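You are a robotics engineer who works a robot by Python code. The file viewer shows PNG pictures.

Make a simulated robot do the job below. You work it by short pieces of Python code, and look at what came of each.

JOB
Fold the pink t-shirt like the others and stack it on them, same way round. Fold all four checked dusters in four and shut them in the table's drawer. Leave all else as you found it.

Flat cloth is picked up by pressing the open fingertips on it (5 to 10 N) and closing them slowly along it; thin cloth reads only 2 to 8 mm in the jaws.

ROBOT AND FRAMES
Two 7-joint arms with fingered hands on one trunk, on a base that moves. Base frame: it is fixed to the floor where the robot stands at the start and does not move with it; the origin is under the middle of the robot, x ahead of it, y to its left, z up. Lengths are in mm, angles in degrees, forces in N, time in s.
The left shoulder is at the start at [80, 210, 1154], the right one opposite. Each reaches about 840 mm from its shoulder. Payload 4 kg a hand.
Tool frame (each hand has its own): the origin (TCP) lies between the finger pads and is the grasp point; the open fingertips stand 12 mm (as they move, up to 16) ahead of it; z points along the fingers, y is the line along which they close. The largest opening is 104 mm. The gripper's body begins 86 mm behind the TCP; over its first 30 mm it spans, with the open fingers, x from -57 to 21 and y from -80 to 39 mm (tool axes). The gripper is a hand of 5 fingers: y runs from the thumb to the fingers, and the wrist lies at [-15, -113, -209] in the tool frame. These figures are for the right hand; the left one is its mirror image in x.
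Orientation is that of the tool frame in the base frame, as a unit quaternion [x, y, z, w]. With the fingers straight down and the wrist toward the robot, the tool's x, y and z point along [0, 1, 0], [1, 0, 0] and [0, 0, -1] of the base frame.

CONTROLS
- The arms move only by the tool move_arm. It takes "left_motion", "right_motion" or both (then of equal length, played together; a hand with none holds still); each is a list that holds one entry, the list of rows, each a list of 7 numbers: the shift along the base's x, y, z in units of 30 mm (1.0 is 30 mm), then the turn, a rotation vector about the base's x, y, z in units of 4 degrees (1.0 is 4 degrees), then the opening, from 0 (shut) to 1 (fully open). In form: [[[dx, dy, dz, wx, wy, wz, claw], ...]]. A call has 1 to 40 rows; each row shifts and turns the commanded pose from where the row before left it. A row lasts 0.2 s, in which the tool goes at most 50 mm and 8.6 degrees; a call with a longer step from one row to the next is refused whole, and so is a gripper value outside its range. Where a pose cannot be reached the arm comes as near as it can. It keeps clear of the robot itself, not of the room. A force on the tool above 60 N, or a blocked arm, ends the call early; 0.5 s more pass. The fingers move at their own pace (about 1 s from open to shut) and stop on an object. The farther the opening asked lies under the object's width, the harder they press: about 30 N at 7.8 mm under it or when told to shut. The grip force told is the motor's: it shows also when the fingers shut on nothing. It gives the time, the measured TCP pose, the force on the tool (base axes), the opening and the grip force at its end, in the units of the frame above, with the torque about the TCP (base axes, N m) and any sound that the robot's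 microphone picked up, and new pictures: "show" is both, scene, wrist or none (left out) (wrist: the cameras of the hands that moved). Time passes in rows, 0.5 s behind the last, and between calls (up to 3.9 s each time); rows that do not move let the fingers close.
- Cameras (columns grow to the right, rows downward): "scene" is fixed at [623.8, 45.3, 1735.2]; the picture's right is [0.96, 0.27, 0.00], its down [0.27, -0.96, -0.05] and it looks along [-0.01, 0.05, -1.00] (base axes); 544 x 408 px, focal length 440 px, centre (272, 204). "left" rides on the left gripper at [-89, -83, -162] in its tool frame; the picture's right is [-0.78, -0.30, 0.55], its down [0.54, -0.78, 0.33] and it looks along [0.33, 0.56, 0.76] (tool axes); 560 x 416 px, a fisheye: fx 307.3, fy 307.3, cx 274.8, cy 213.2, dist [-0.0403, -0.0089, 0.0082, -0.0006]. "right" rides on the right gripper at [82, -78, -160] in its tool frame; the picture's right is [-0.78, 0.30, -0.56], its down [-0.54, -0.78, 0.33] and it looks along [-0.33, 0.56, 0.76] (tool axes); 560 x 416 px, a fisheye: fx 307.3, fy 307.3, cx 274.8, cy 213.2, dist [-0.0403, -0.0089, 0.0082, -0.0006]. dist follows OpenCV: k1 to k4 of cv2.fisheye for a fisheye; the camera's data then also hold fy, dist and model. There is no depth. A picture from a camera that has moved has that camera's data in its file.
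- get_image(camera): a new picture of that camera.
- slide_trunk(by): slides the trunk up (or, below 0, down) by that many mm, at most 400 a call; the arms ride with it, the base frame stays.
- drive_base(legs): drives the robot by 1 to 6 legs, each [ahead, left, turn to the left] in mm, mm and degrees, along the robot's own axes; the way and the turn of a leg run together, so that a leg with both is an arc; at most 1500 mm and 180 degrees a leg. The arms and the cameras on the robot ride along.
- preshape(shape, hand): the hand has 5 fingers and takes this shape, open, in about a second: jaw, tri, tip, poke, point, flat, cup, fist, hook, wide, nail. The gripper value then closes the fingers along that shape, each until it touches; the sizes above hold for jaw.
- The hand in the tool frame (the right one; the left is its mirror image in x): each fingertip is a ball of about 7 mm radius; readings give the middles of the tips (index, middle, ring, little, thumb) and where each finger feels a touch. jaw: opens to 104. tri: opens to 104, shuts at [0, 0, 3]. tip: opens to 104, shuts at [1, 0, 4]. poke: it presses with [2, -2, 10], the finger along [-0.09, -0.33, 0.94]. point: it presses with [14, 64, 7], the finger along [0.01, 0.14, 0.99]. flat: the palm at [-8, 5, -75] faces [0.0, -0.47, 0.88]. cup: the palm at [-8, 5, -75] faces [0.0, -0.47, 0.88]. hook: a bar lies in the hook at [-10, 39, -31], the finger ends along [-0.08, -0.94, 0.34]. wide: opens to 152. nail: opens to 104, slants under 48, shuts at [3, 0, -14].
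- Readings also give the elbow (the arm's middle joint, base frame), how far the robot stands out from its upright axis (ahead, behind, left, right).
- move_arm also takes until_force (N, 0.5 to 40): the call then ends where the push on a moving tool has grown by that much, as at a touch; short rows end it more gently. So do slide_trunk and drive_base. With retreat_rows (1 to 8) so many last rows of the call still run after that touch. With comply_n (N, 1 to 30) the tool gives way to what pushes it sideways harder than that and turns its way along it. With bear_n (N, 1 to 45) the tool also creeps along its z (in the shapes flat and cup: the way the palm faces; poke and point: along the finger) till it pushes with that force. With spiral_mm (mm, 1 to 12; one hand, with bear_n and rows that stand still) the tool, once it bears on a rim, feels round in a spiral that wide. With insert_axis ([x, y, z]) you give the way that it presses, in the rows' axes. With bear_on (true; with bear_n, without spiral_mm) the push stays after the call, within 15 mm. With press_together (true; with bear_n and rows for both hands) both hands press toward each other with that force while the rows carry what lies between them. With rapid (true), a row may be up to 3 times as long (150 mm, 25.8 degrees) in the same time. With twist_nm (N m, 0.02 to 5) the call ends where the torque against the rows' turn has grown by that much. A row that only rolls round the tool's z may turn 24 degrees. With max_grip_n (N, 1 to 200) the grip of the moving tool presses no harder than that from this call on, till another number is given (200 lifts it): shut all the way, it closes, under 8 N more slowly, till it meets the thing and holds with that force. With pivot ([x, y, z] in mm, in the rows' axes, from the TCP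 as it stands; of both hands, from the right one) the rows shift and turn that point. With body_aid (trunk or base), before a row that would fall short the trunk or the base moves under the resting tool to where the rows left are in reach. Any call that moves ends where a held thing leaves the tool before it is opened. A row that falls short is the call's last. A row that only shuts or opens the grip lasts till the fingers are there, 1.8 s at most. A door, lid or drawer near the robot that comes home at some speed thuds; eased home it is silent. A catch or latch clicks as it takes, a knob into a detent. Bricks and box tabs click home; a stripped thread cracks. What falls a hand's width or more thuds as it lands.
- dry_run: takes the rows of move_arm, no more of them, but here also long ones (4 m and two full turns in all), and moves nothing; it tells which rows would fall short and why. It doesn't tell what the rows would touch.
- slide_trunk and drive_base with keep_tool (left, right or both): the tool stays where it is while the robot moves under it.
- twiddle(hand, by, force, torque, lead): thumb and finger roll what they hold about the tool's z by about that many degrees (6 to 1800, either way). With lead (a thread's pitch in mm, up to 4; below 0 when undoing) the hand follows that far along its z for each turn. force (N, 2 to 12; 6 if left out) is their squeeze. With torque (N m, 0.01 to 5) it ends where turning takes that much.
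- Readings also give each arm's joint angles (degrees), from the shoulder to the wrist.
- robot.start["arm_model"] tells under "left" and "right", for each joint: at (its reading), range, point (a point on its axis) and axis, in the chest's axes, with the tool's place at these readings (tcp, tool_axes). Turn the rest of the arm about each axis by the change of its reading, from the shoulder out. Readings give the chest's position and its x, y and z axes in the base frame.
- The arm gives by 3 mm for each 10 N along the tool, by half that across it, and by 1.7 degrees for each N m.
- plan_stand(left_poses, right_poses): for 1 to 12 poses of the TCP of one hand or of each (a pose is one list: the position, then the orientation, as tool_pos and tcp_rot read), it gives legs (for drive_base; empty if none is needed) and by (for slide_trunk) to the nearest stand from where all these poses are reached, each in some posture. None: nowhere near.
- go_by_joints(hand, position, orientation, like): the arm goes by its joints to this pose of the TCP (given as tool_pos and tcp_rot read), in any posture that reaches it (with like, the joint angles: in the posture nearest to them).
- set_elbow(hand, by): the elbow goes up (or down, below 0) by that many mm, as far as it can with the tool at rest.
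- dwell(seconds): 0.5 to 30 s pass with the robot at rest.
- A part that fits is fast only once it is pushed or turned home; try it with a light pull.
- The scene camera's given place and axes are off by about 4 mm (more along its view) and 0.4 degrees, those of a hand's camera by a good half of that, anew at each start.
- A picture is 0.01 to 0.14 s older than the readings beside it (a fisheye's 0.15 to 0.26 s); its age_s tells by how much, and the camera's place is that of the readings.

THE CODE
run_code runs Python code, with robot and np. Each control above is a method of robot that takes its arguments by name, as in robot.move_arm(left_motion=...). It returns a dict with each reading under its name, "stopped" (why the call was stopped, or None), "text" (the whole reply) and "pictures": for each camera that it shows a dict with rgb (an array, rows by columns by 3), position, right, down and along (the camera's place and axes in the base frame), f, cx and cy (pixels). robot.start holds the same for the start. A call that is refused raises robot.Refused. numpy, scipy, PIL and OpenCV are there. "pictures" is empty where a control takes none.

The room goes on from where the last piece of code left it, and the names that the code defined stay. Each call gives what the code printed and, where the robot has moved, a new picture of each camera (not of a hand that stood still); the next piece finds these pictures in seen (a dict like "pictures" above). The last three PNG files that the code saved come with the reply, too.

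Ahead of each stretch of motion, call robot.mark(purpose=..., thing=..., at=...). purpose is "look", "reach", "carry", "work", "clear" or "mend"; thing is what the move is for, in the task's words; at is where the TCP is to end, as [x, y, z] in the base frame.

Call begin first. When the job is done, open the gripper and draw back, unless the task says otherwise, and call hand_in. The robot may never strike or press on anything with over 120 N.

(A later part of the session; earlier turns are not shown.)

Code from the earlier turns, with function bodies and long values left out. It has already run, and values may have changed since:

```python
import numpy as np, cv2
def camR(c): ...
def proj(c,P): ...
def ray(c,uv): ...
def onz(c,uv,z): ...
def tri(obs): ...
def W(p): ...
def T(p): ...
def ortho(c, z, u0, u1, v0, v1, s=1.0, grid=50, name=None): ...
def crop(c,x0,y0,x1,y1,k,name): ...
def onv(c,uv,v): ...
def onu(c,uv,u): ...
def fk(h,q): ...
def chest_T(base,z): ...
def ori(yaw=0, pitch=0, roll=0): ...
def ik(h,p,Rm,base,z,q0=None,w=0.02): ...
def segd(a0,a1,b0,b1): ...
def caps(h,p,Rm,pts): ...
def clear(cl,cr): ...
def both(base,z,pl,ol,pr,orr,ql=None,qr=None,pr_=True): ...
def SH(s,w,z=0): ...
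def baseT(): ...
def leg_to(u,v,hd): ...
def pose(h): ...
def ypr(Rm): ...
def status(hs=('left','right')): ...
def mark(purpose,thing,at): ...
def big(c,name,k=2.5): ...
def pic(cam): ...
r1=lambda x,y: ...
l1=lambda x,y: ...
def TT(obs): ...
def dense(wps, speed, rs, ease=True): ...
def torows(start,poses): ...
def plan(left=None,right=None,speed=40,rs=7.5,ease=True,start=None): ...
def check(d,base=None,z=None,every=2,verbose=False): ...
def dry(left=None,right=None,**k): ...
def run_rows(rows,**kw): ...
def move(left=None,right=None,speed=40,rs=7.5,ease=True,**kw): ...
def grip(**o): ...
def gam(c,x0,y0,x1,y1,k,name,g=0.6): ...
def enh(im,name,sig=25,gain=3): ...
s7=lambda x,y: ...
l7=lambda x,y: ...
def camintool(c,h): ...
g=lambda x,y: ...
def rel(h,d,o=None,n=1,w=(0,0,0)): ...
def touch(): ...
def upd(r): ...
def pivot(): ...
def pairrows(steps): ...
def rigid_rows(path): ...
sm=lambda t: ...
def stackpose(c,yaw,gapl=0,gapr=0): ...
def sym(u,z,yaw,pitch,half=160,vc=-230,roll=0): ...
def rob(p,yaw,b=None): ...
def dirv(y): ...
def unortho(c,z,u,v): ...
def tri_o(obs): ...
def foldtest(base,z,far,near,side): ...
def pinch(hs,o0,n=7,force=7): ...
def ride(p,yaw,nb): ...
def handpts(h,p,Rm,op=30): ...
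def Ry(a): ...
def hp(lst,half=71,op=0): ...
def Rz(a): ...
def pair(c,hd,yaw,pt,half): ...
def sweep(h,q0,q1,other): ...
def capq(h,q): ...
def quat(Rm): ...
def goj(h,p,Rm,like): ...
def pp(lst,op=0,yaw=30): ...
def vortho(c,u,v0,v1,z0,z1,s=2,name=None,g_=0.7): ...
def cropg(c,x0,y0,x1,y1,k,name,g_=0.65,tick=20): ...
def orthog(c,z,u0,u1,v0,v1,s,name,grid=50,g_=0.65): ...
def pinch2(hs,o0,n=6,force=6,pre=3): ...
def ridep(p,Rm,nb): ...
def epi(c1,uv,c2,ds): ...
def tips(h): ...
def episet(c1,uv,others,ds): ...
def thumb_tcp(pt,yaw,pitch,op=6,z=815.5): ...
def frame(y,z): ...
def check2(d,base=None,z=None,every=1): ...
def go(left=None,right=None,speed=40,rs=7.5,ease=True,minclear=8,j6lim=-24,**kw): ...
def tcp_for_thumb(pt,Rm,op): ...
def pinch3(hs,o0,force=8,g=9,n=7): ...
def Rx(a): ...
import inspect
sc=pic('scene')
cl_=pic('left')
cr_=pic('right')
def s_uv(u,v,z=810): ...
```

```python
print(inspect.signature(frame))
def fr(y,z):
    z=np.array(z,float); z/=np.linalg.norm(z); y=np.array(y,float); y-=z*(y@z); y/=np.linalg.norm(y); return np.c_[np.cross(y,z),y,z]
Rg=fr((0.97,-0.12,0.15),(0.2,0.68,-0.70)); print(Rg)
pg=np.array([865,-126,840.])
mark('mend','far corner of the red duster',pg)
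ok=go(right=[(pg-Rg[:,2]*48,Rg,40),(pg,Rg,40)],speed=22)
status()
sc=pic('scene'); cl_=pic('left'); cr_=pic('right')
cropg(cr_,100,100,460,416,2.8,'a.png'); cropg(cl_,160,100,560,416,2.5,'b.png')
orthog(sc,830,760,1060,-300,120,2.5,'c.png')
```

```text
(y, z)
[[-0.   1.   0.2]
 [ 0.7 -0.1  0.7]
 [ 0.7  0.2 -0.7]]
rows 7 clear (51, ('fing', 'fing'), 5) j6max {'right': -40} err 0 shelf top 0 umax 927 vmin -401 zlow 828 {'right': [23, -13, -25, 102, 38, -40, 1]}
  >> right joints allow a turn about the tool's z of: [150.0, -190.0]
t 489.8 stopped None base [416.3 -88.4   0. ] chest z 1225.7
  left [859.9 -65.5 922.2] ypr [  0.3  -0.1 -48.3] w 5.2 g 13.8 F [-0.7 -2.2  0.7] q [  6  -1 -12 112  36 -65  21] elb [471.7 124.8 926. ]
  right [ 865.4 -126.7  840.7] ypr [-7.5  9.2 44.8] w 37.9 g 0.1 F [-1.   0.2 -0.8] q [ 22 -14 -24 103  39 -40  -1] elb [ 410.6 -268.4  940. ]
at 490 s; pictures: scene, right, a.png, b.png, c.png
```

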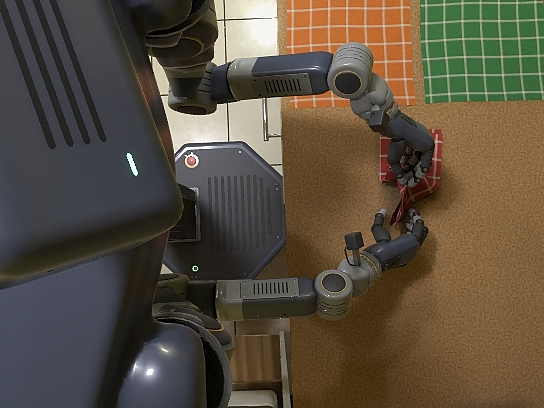

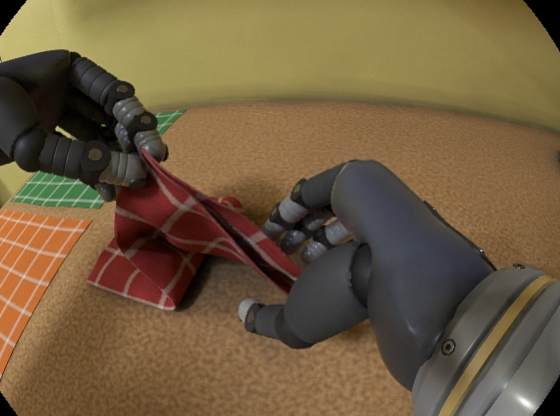

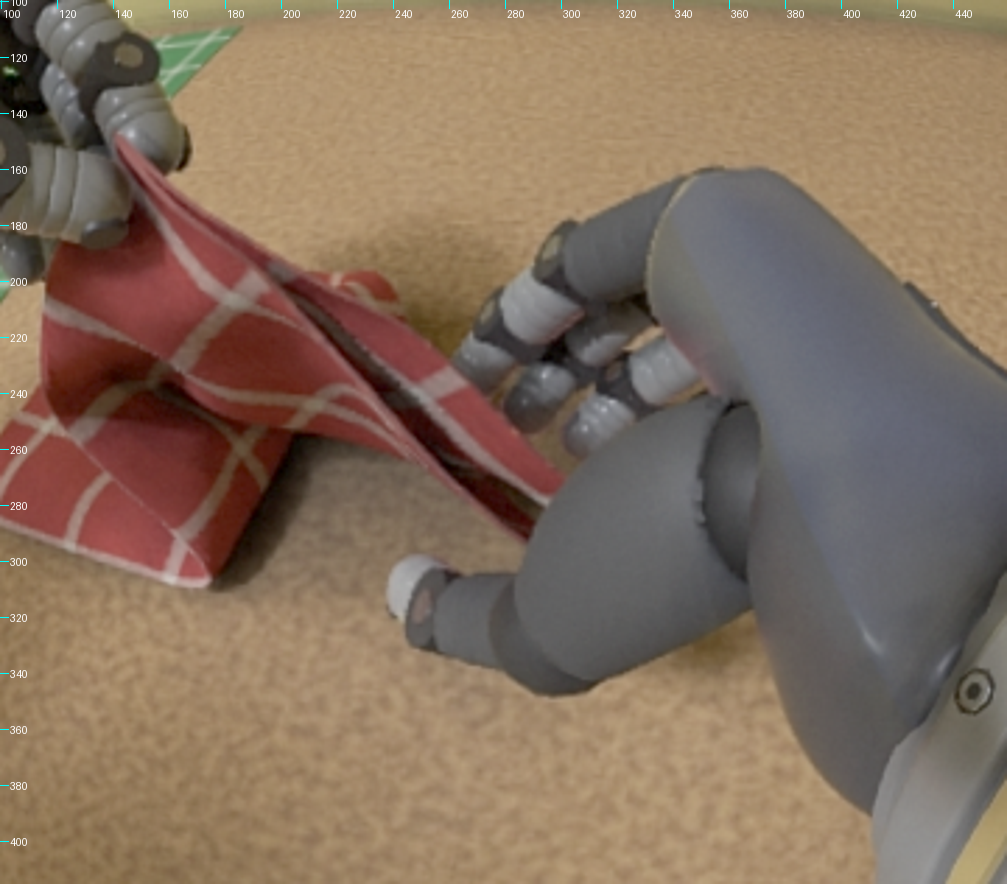

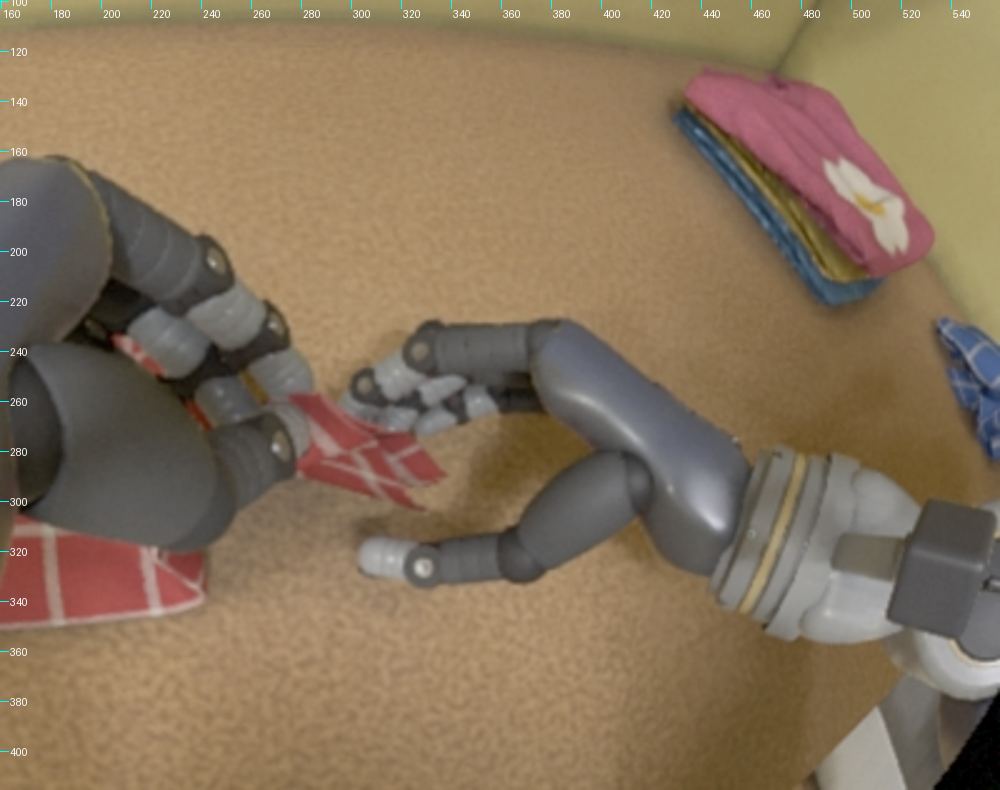

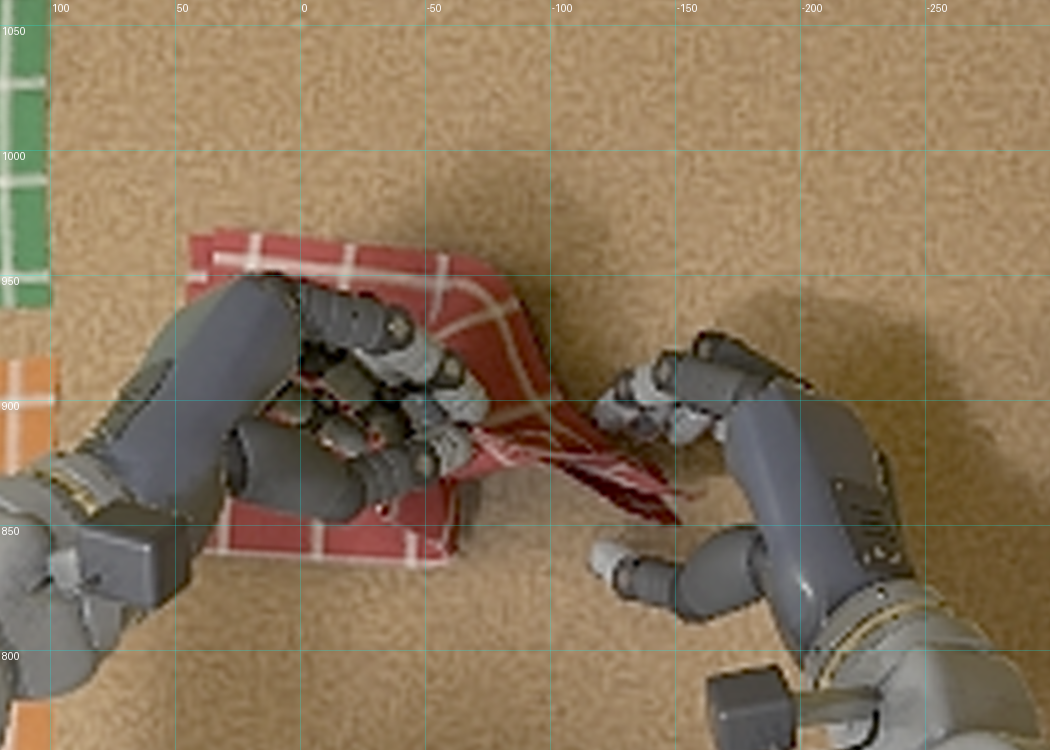

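```python
grip(right=[28,16,6,0,0,0],max_grip_n=13)
status(); print(tips('right'))
sc=pic('scene'); cl_=pic('left'); cr_=pic('right')
cropg(cr_,100,100,460,416,2.8,'a.png'); cropg(cl_,160,100,560,416,2.5,'b.png')
orthog(sc,830,760,1060,-300,120,2.5,'c.png')
```

```text
>> right joints allow a turn about the tool's z of: [150.0, -190.0]
t 492.5 stopped None base [416.3 -88.4   0. ] chest z 1225.7
  left [859.9 -65.5 922.2] ypr [  0.3  -0.1 -48.3] w 5.2 g 13.8 F [-0.8 -2.4  0.4] q [  6  -1 -12 112  36 -65  21] elb [471.7 124.8 926. ]
  right [ 865.4 -126.7  840.6] ypr [-7.5  9.2 44.8] w 10.5 g 13.5 F [-1.2  0.2 -1.2] q [ 22 -14 -24 103  39 -40  -1] elb [ 410.6 -268.4  940. ]
[array([ 875.3, -122.1,  844.4]), array([ 877.1, -134.1,  831.9]), array([ 874. , -147.8,  821.2]), array([ 872.5, -166.5,  820.4]), array([ 861.9, -125.5,  840.9])]
at 493 s; pictures: scene, right, a.png, b.png, c.png
```

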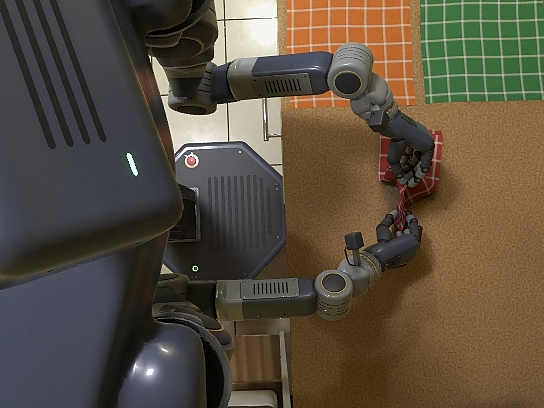

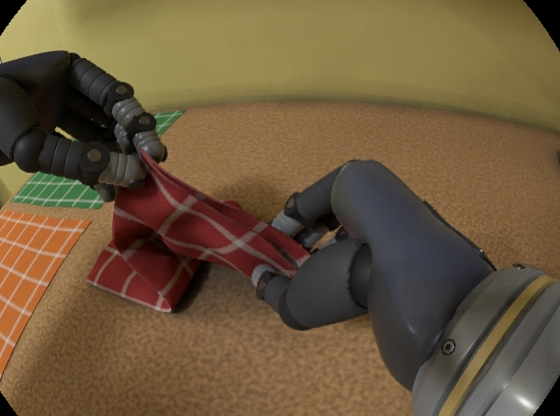

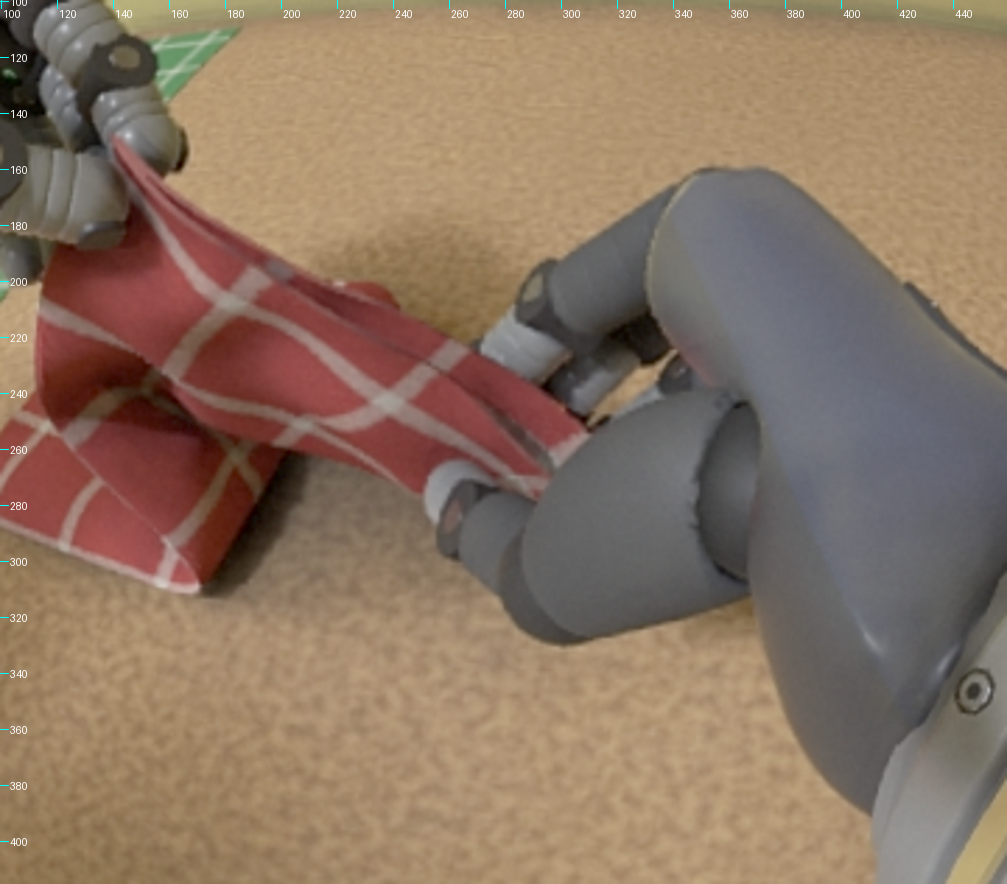

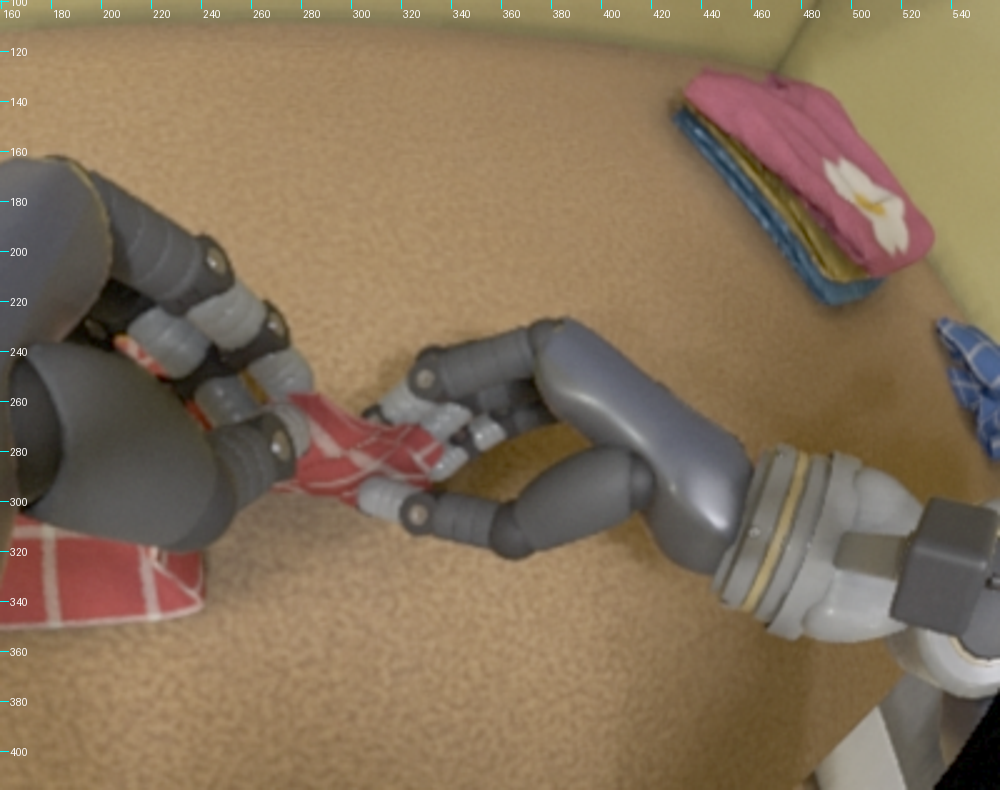

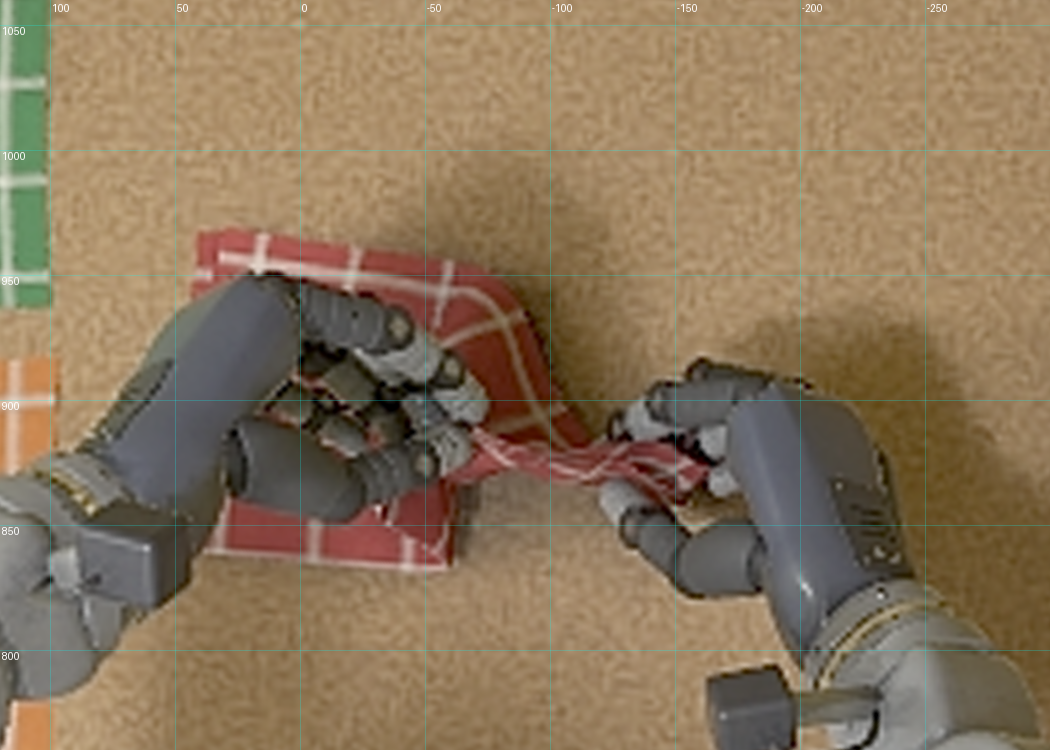

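```python
for pt,rl,yw in [(-10,0,90),(-25,0,90),(-40,0,90),(-25,-15,90),(-40,-15,90),(-25,15,80)]:
    L=[([864,-58,915],ori(42,0,-52),0),([866,-14,892],Rx(-20)@ori(80,0,-56),0),([866,24,856],Rx(-45)@ori(86,0,-60),0)]
    R=[([925,-112,878],ori(38,2,25),0),([958,-30,880],ori(78,pt/2,8+rl/2),0),([960,24,830],ori(yw,pt,rl),0)]
    print(pt,rl,yw,np.round(ori(yw,pt,rl)[:,2],2),[round(np.linalg.norm(np.array(a[0])-b[0])) for a,b in zip(L,R)])
    rows,d=plan(L,R,25); check2(d)
```

```text
-10 0 90 [-0.  -0.2 -1. ] [89, 94, 98]
rows 17 clear (40, ('fing', 'fing'), 3) j6max {'left': -46, 'right': -45} err 0 shelf top 1147 umax 1033 vmin -406 zlow 813 {'left': [19, -19, -37, 110, -34, -52, 152], 'right': [-17, 60, -40, 31, 57, -70, -59]}
-25 0 90 [-0.  -0.4 -0.9] [89, 94, 98]
rows 18 clear (40, ('fing', 'fing'), 3) j6max {'left': -46, 'right': -44} err 0 shelf top 1158 umax 1039 vmin -407 zlow 813 {'left': [19, -19, -37, 110, -34, -52, 152], 'right': [-29, 70, -43, 11, 52, -72, -56]}
-40 0 90 [-0.  -0.6 -0.8] [89, 94, 98]
rows 18 clear (40, ('fing', 'fing'), 4) j6max {'left': -46, 'right': -44} err 18 shelf top 1164 umax 1045 vmin -406 zlow 813 {'left': [19, -19, -37, 110, -34, -52, 152], 'right': [-37, 74, -48, 2, 46, -75, -51]}
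-25 -15 90 [ 0.3 -0.4 -0.9] [89, 94, 98]
rows 18 clear (36, ('fing', 'hand'), 17) j6max {'left': -46, 'right': -44} err 0 shelf top 1161 umax 1025 vmin -407 zlow 813 {'left': [19, -19, -37, 110, -34, -52, 152], 'right': [-20, 59, -51, 40, 41, -70, -48]}
-40 -15 90 [ 0.3 -0.6 -0.7] [89, 94, 98]
rows 19 clear (38, ('cam', 'cam'), 17) j6max {'left': -46, 'right': -45} err 0 shelf top 1167 umax 1027 vmin -406 zlow 813 {'left': [19, -19, -37, 110, -34, -52, 152], 'right': [-34, 68, -54, 17, 39, -73, -49]}
-25 15 80 [-0.3 -0.4 -0.9] [89, 94, 98]
rows 17 clear (40, ('fing', 'fing'), 3) j6max {'left': -46, 'right': -45} err 18 shelf top 1150 umax 1071 vmin -406 zlow 813 {'left': [19, -19, -37, 110, -34, -52, 152], 'right': [-28, 73, -39, 2, 56, -74, -47]}
at 493 s; pictures: none, as the robot has not moved
```

```python
L=[([864,-60,912],ori(42,0,-52),0),([866,-22,886],Rx(-20)@ori(80,0,-56),0),([866,14,853],Rx(-42)@ori(86,0,-60),0)]
R=[([928,-112,875],ori(38,2,25),0),([962,-38,875],ori(78,-12,3),0),([963,14,833],ori(90,-26,-12),0)]
mark('work','second fold of the red duster',[963,14,833])
ok=go(L,R,speed=20)
status()
sc=pic('scene'); cl_=pic('left'); cr_=pic('right')
cropg(cr_,60,60,460,416,2.5,'a.png'); cropg(cl_,100,60,500,416,2.5,'b.png')
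orthog(sc,810,760,1060,-250,170,2.5,'c.png')
```

```text
rows 18 clear (41, ('fing', 'fing'), 3) j6max {'left': -46, 'right': -44} err 0 shelf top 1155 umax 1031 vmin -407 zlow 811 {'left': [18, -18, -41, 108, -40, -55, 156], 'right': [-20, 61, -50, 37, 43, -72, -49]}
  >> left joints allow a turn about the tool's z of: [50.0, -120.0] | right joints allow a turn about the tool's z of: [120.0, -20.0]
t 497.6 stopped None base [416.3 -88.4   0. ] chest z 1225.4
  left [865.9  13.2 852.5] ypr [ 84.5 -41.9 -63.3] w 5.2 g 14.0 F [2.1 0.5 2.2] q [ 20 -20 -42 109 -41 -54 156] elb [386.3  97.6 948. ]
  right [962.5  14.6 833.4] ypr [ 89.7 -25.8 -12.3] w 8.4 g 12.7 F [-0.6 -2.6 -0.4] q [-18  59 -50  42  42 -74 -47] elb [ 742.6 -232.1 1061. ]
at 498 s; pictures: scene, right, left, a.png, b.png, c.png
```

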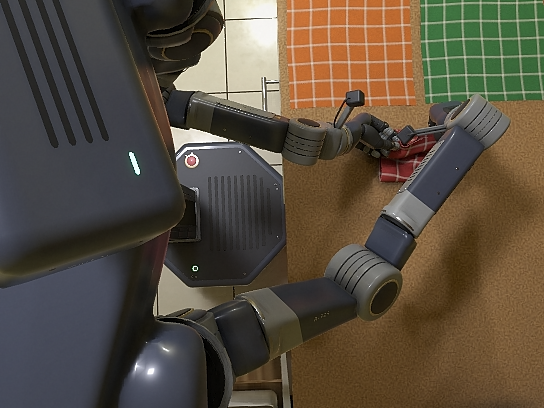

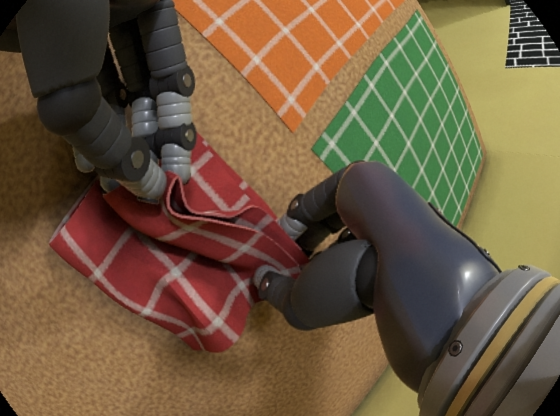

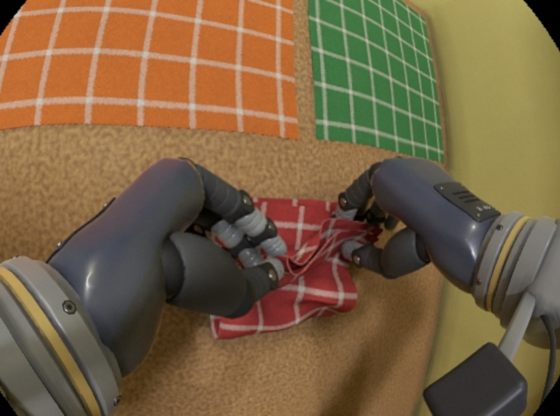

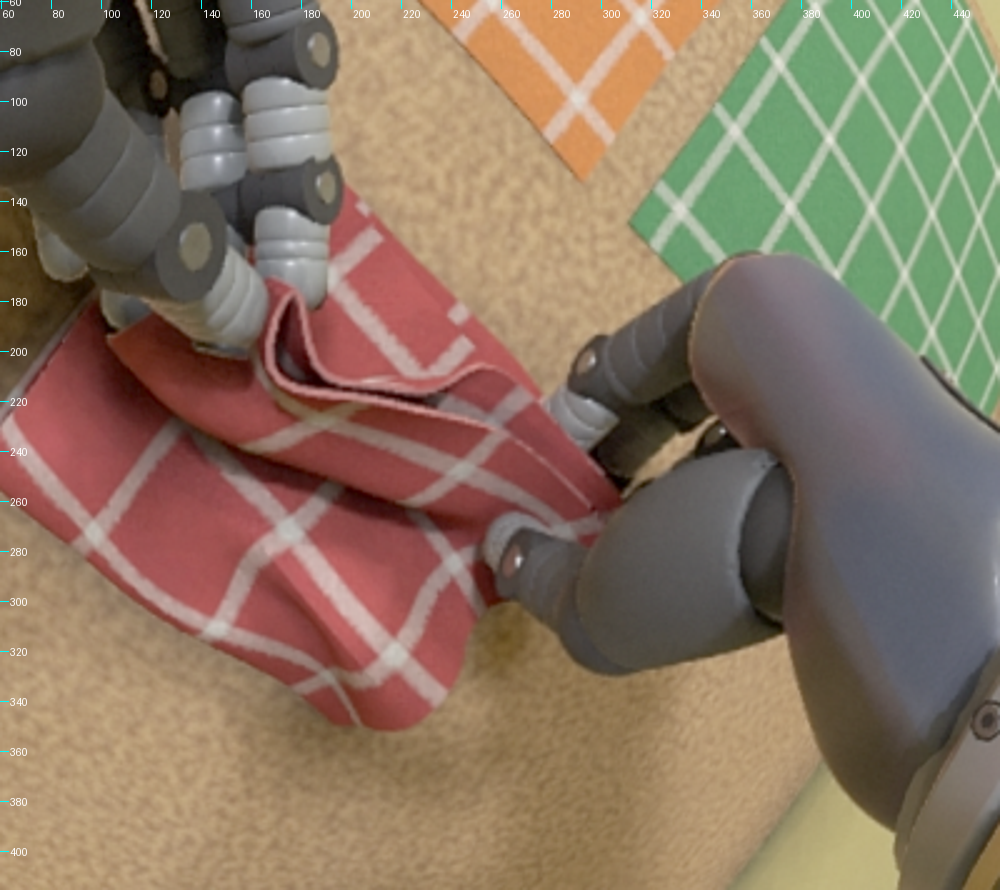

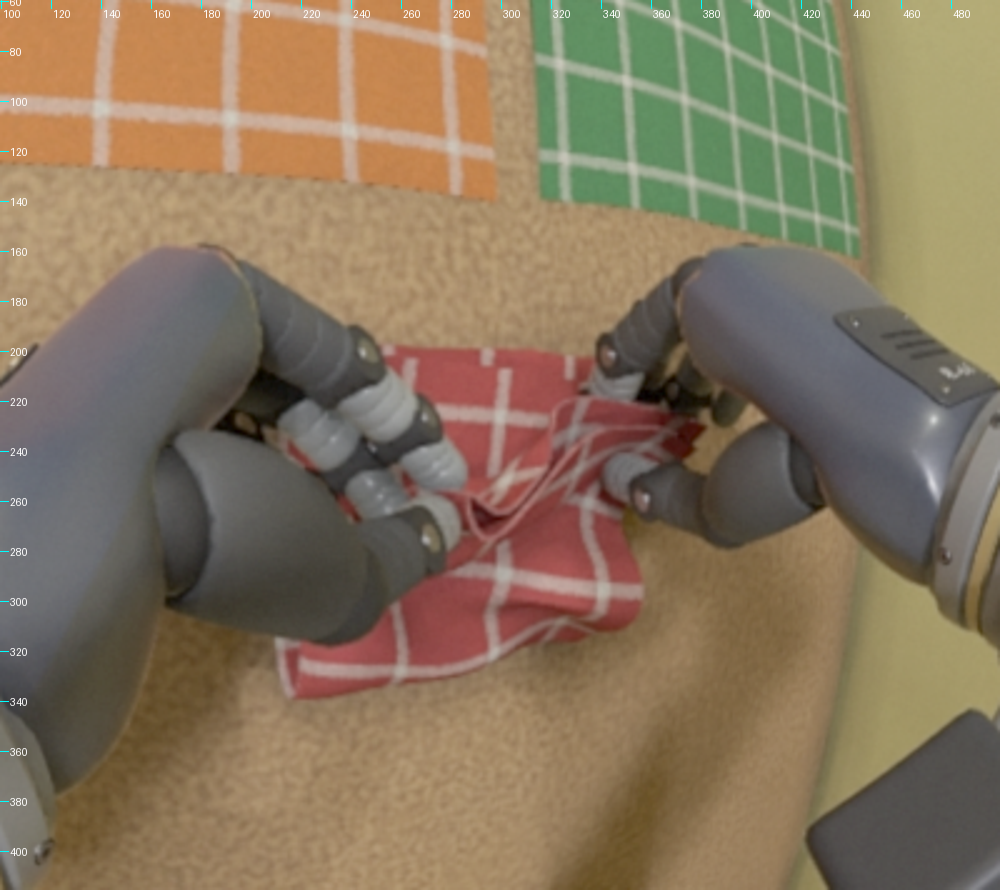

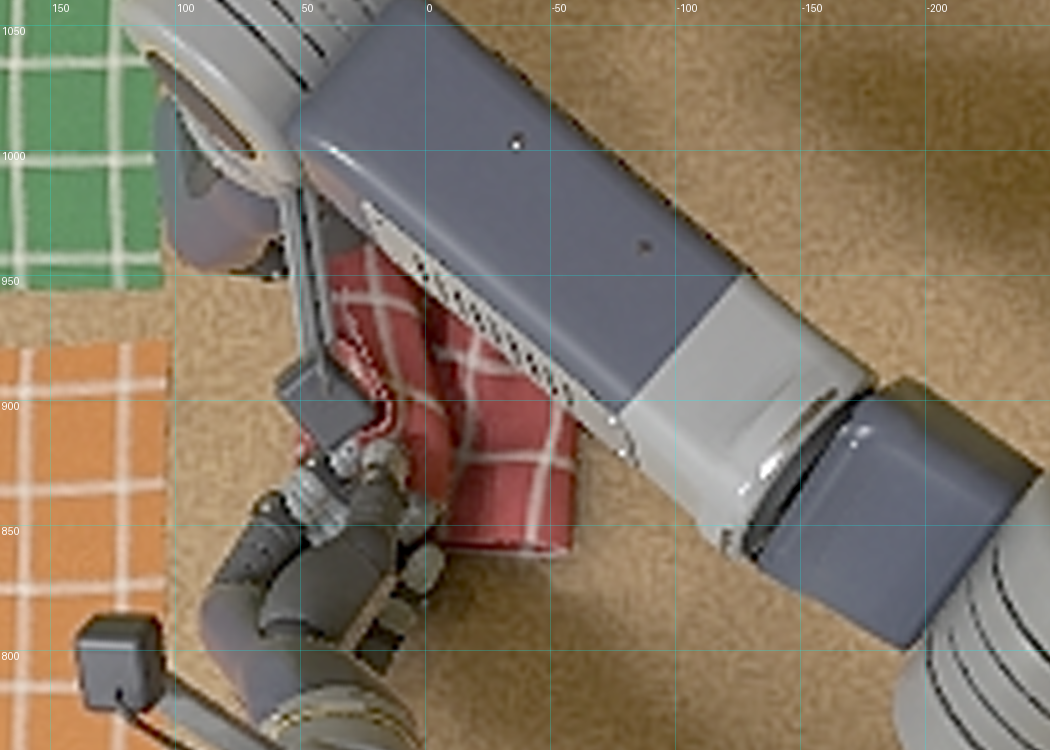

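```python
print(TT([(cr_,(215,348)),(cl_,(345,307))]), T(onz(cr_,(50,242),803)), T(onz(cl_,(216,338),803)))
L=[([866,-42,895],Rx(-12)@ori(76,0,-55),0),([866,-112,905],Rx(22)@ori(72,0,-52),0),([866,-135,875],Rx(28)@ori(72,0,-52),0)]
R=[([962,-45,872],ori(82,-8,-4),0),([962,-112,880],ori(78,14,0),0),([962,-132,855],ori(78,18,0),0)]
mark('mend','second fold of the red duster',[866,-135,875])
ok=go(L,R,speed=25)
status()
sc=pic('scene'); cl_=pic('left'); cr_=pic('right')
cropg(cr_,60,60,460,416,2.5,'a.png'); cropg(cl_,100,60,500,416,2.5,'b.png')
orthog(sc,805,760,1060,-250,170,2.5,'c.png')
```

```text
(array([973.9, -52.1, 817.9]), [array([ 2.2, -0.8]), array([-0.9,  1.4])]) [842.1 -56.2 803. ] [845.7 -55.5 803. ]
rows 12 clear (0, ('cam', 'fore'), 11) j6max {'left': -57, 'right': -73} err 0 shelf top 1148 umax 1021 vmin -418 zlow 819 {'left': [-30, 32, -59, 66, -44, -115, 143], 'right': [17, 36, -30, 62, 69, -76, -74]}
NOT RUN (check)
t 497.6 stopped None base [416.3 -88.4   0. ] chest z 1225.4
  left [865.9  13.2 852.5] ypr [ 84.5 -41.9 -63.3] w 5.2 g 14.0 F [2.1 0.5 2.2] q [ 20 -20 -42 109 -41 -54 156] elb [386.3  97.6 948. ]
  right [962.5  14.6 833.4] ypr [ 89.7 -25.8 -12.3] w 8.4 g 12.7 F [-0.6 -2.6 -0.4] q [-18  59 -50  42  42 -74 -47] elb [ 742.6 -232.1 1061. ]
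at 498 s; pictures: a.png, b.png, c.png
```

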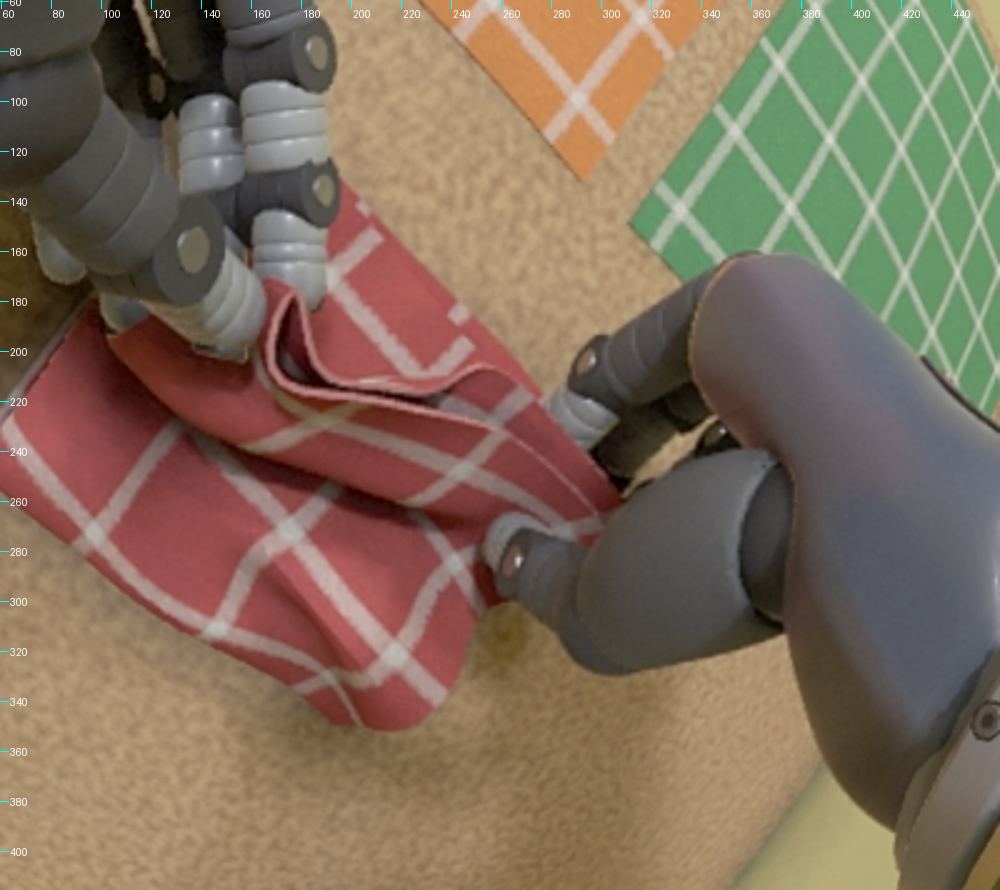

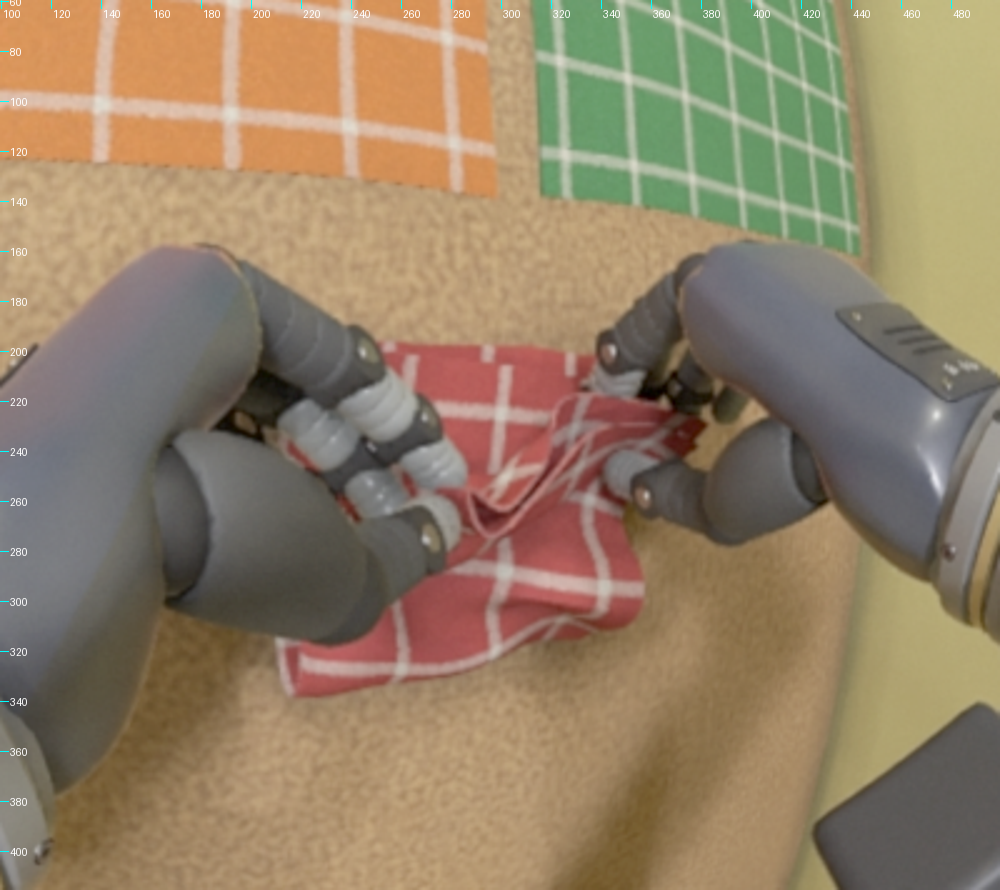

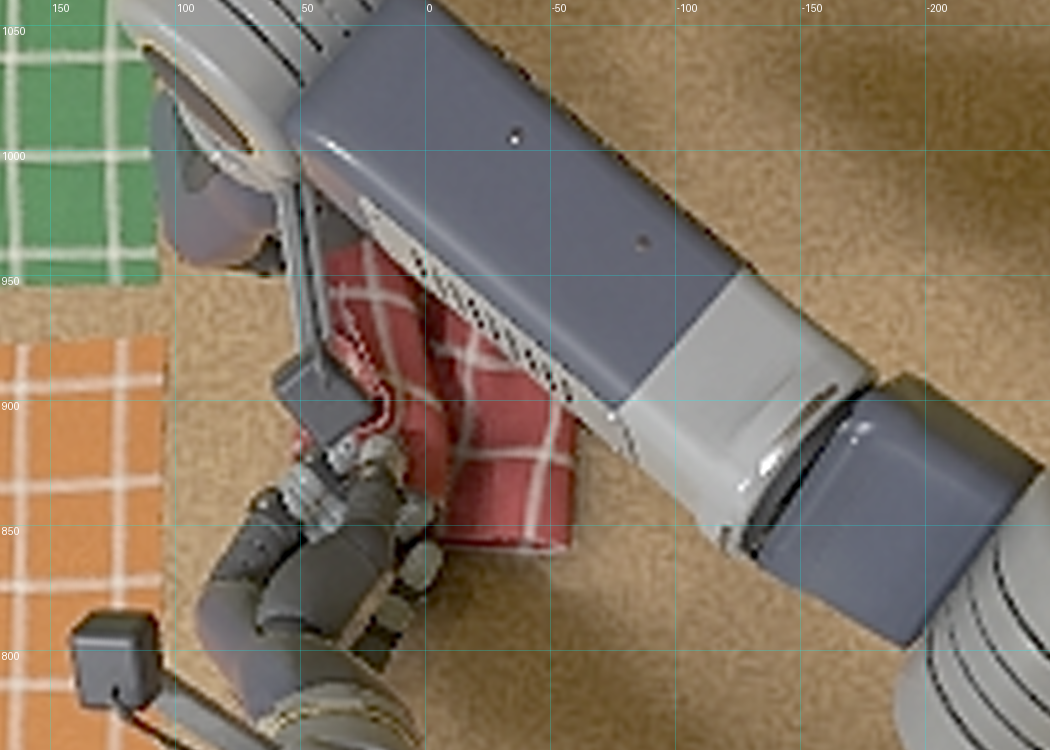

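```python
for ly,lx,ry,rp in [(60,0,70,10),(50,0,70,10),(60,10,60,10),(50,10,55,10),(45,0,50,10)]:
    L=[([866,-42,895],Rx(-15)@ori((ly+86)/2,0,-55),0),([866,-115,905],Rx(lx)@ori(ly,0,-52),0),([866,-142,872],Rx(lx)@ori(ly,0,-52),0)]
    R=[([962,-45,872],ori((ry+90)/2,-8,-4),0),([962,-118,880],ori(ry,rp,0),0),([962,-142,850],ori(ry,rp+4,0),0)]
    print(ly,lx,ry,rp); rows,d=plan(L,R,25); check2(d)
```

```text
60 0 70 10
rows 10 clear (45, ('fing', 'hand'), 0) j6max {'left': -56, 'right': -72} err 0 shelf top 1148 umax 1021 vmin -419 zlow 820 {'left': [-8, 16, -63, 89, -46, -89, 147], 'right': [19, 33, -31, 69, 61, -72, -64]}
50 0 70 10
rows 11 clear (45, ('fing', 'hand'), 0) j6max {'left': -55, 'right': -72} err 0 shelf top 1148 umax 1021 vmin -419 zlow 818 {'left': [1, 6, -61, 95, -50, -72, 134], 'right': [19, 33, -32, 69, 62, -72, -64]}
60 10 60 10
rows 11 clear (33, ('cam', 'cam'), 10) j6max {'left': -56, 'right': -66} err 0 shelf top 1148 umax 1022 vmin -416 zlow 820 {'left': [-13, 20, -63, 85, -45, -96, 142], 'right': [20, 28, -33, 76, 54, -66, -53]}
50 10 55 10
rows 12 clear (34, ('cam', 'cam'), 11) j6max {'left': -55, 'right': -64} err 0 shelf top 1148 umax 1023 vmin -413 zlow 818 {'left': [-4, 12, -62, 92, -49, -82, 130], 'right': [21, 26, -33, 79, 50, -64, -48]}
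45 0 50 10
rows 11 clear (39, ('hand', 'cam'), 9) j6max {'left': -55, 'right': -61} err 0 shelf top 1148 umax 1023 vmin -410 zlow 818 {'left': [3, 1, -57, 98, -50, -63, 126], 'right': [21, 24, -34, 82, 45, -61, -42]}
at 498 s; pictures: none, as the robot has not moved
```

```python
ly,lx,ry,rp=60,0,70,10
L=[([866,-42,895],Rx(-15)@ori((ly+86)/2,0,-55),0),([866,-115,905],Rx(lx)@ori(ly,0,-52),0),([866,-146,870],Rx(lx)@ori(ly,0,-52),0)]
R=[([962,-45,874],ori((ry+90)/2,-8,-4),0),([962,-118,884],ori(ry,rp,0),0),([962,-146,850],ori(ry,rp+4,0),0)]
ok=go(L,R,speed=22)
status()
sc=pic('scene'); cl_=pic('left'); cr_=pic('right')
cropg(cr_,60,60,460,416,2.5,'a.png'); cropg(cl_,100,60,500,416,2.5,'b.png')
orthog(sc,805,760,1060,-250,170,2.5,'c.png')
```

```text
rows 11 clear (45, ('fing', 'hand'), 0) j6max {'left': -56, 'right': -73} err 0 shelf top 1149 umax 1021 vmin -420 zlow 819 {'left': [-9, 17, -63, 88, -45, -90, 148], 'right': [19, 33, -31, 69, 62, -73, -64]}
  >> left joints allow a turn about the tool's z of: [90.0, -210.0] | right joints allow a turn about the tool's z of: [160.0, -110.0]
t 505.4 stopped None base [416.3 -88.4   0. ] chest z 1224.5
  left [ 865.9 -146.   871.1] ypr [ 59.6  -0.2 -52.1] w 5.0 g 14.4 F [0.4 0.1 0.6] q [ -8  17 -66  90 -45 -91 148] elb [580.8 130.7 936. ]
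  right [ 961.9 -147.   849.1] ypr [70.4 13.8  0.2] w 8.4 g 13.3 F [-0.9 -0.5 -0.9] q [ 21  32 -33  71  62 -74 -64] elb [ 632.7 -358.6  963. ]
at 505 s; pictures: scene, right, left, a.png, b.png, c.png
```

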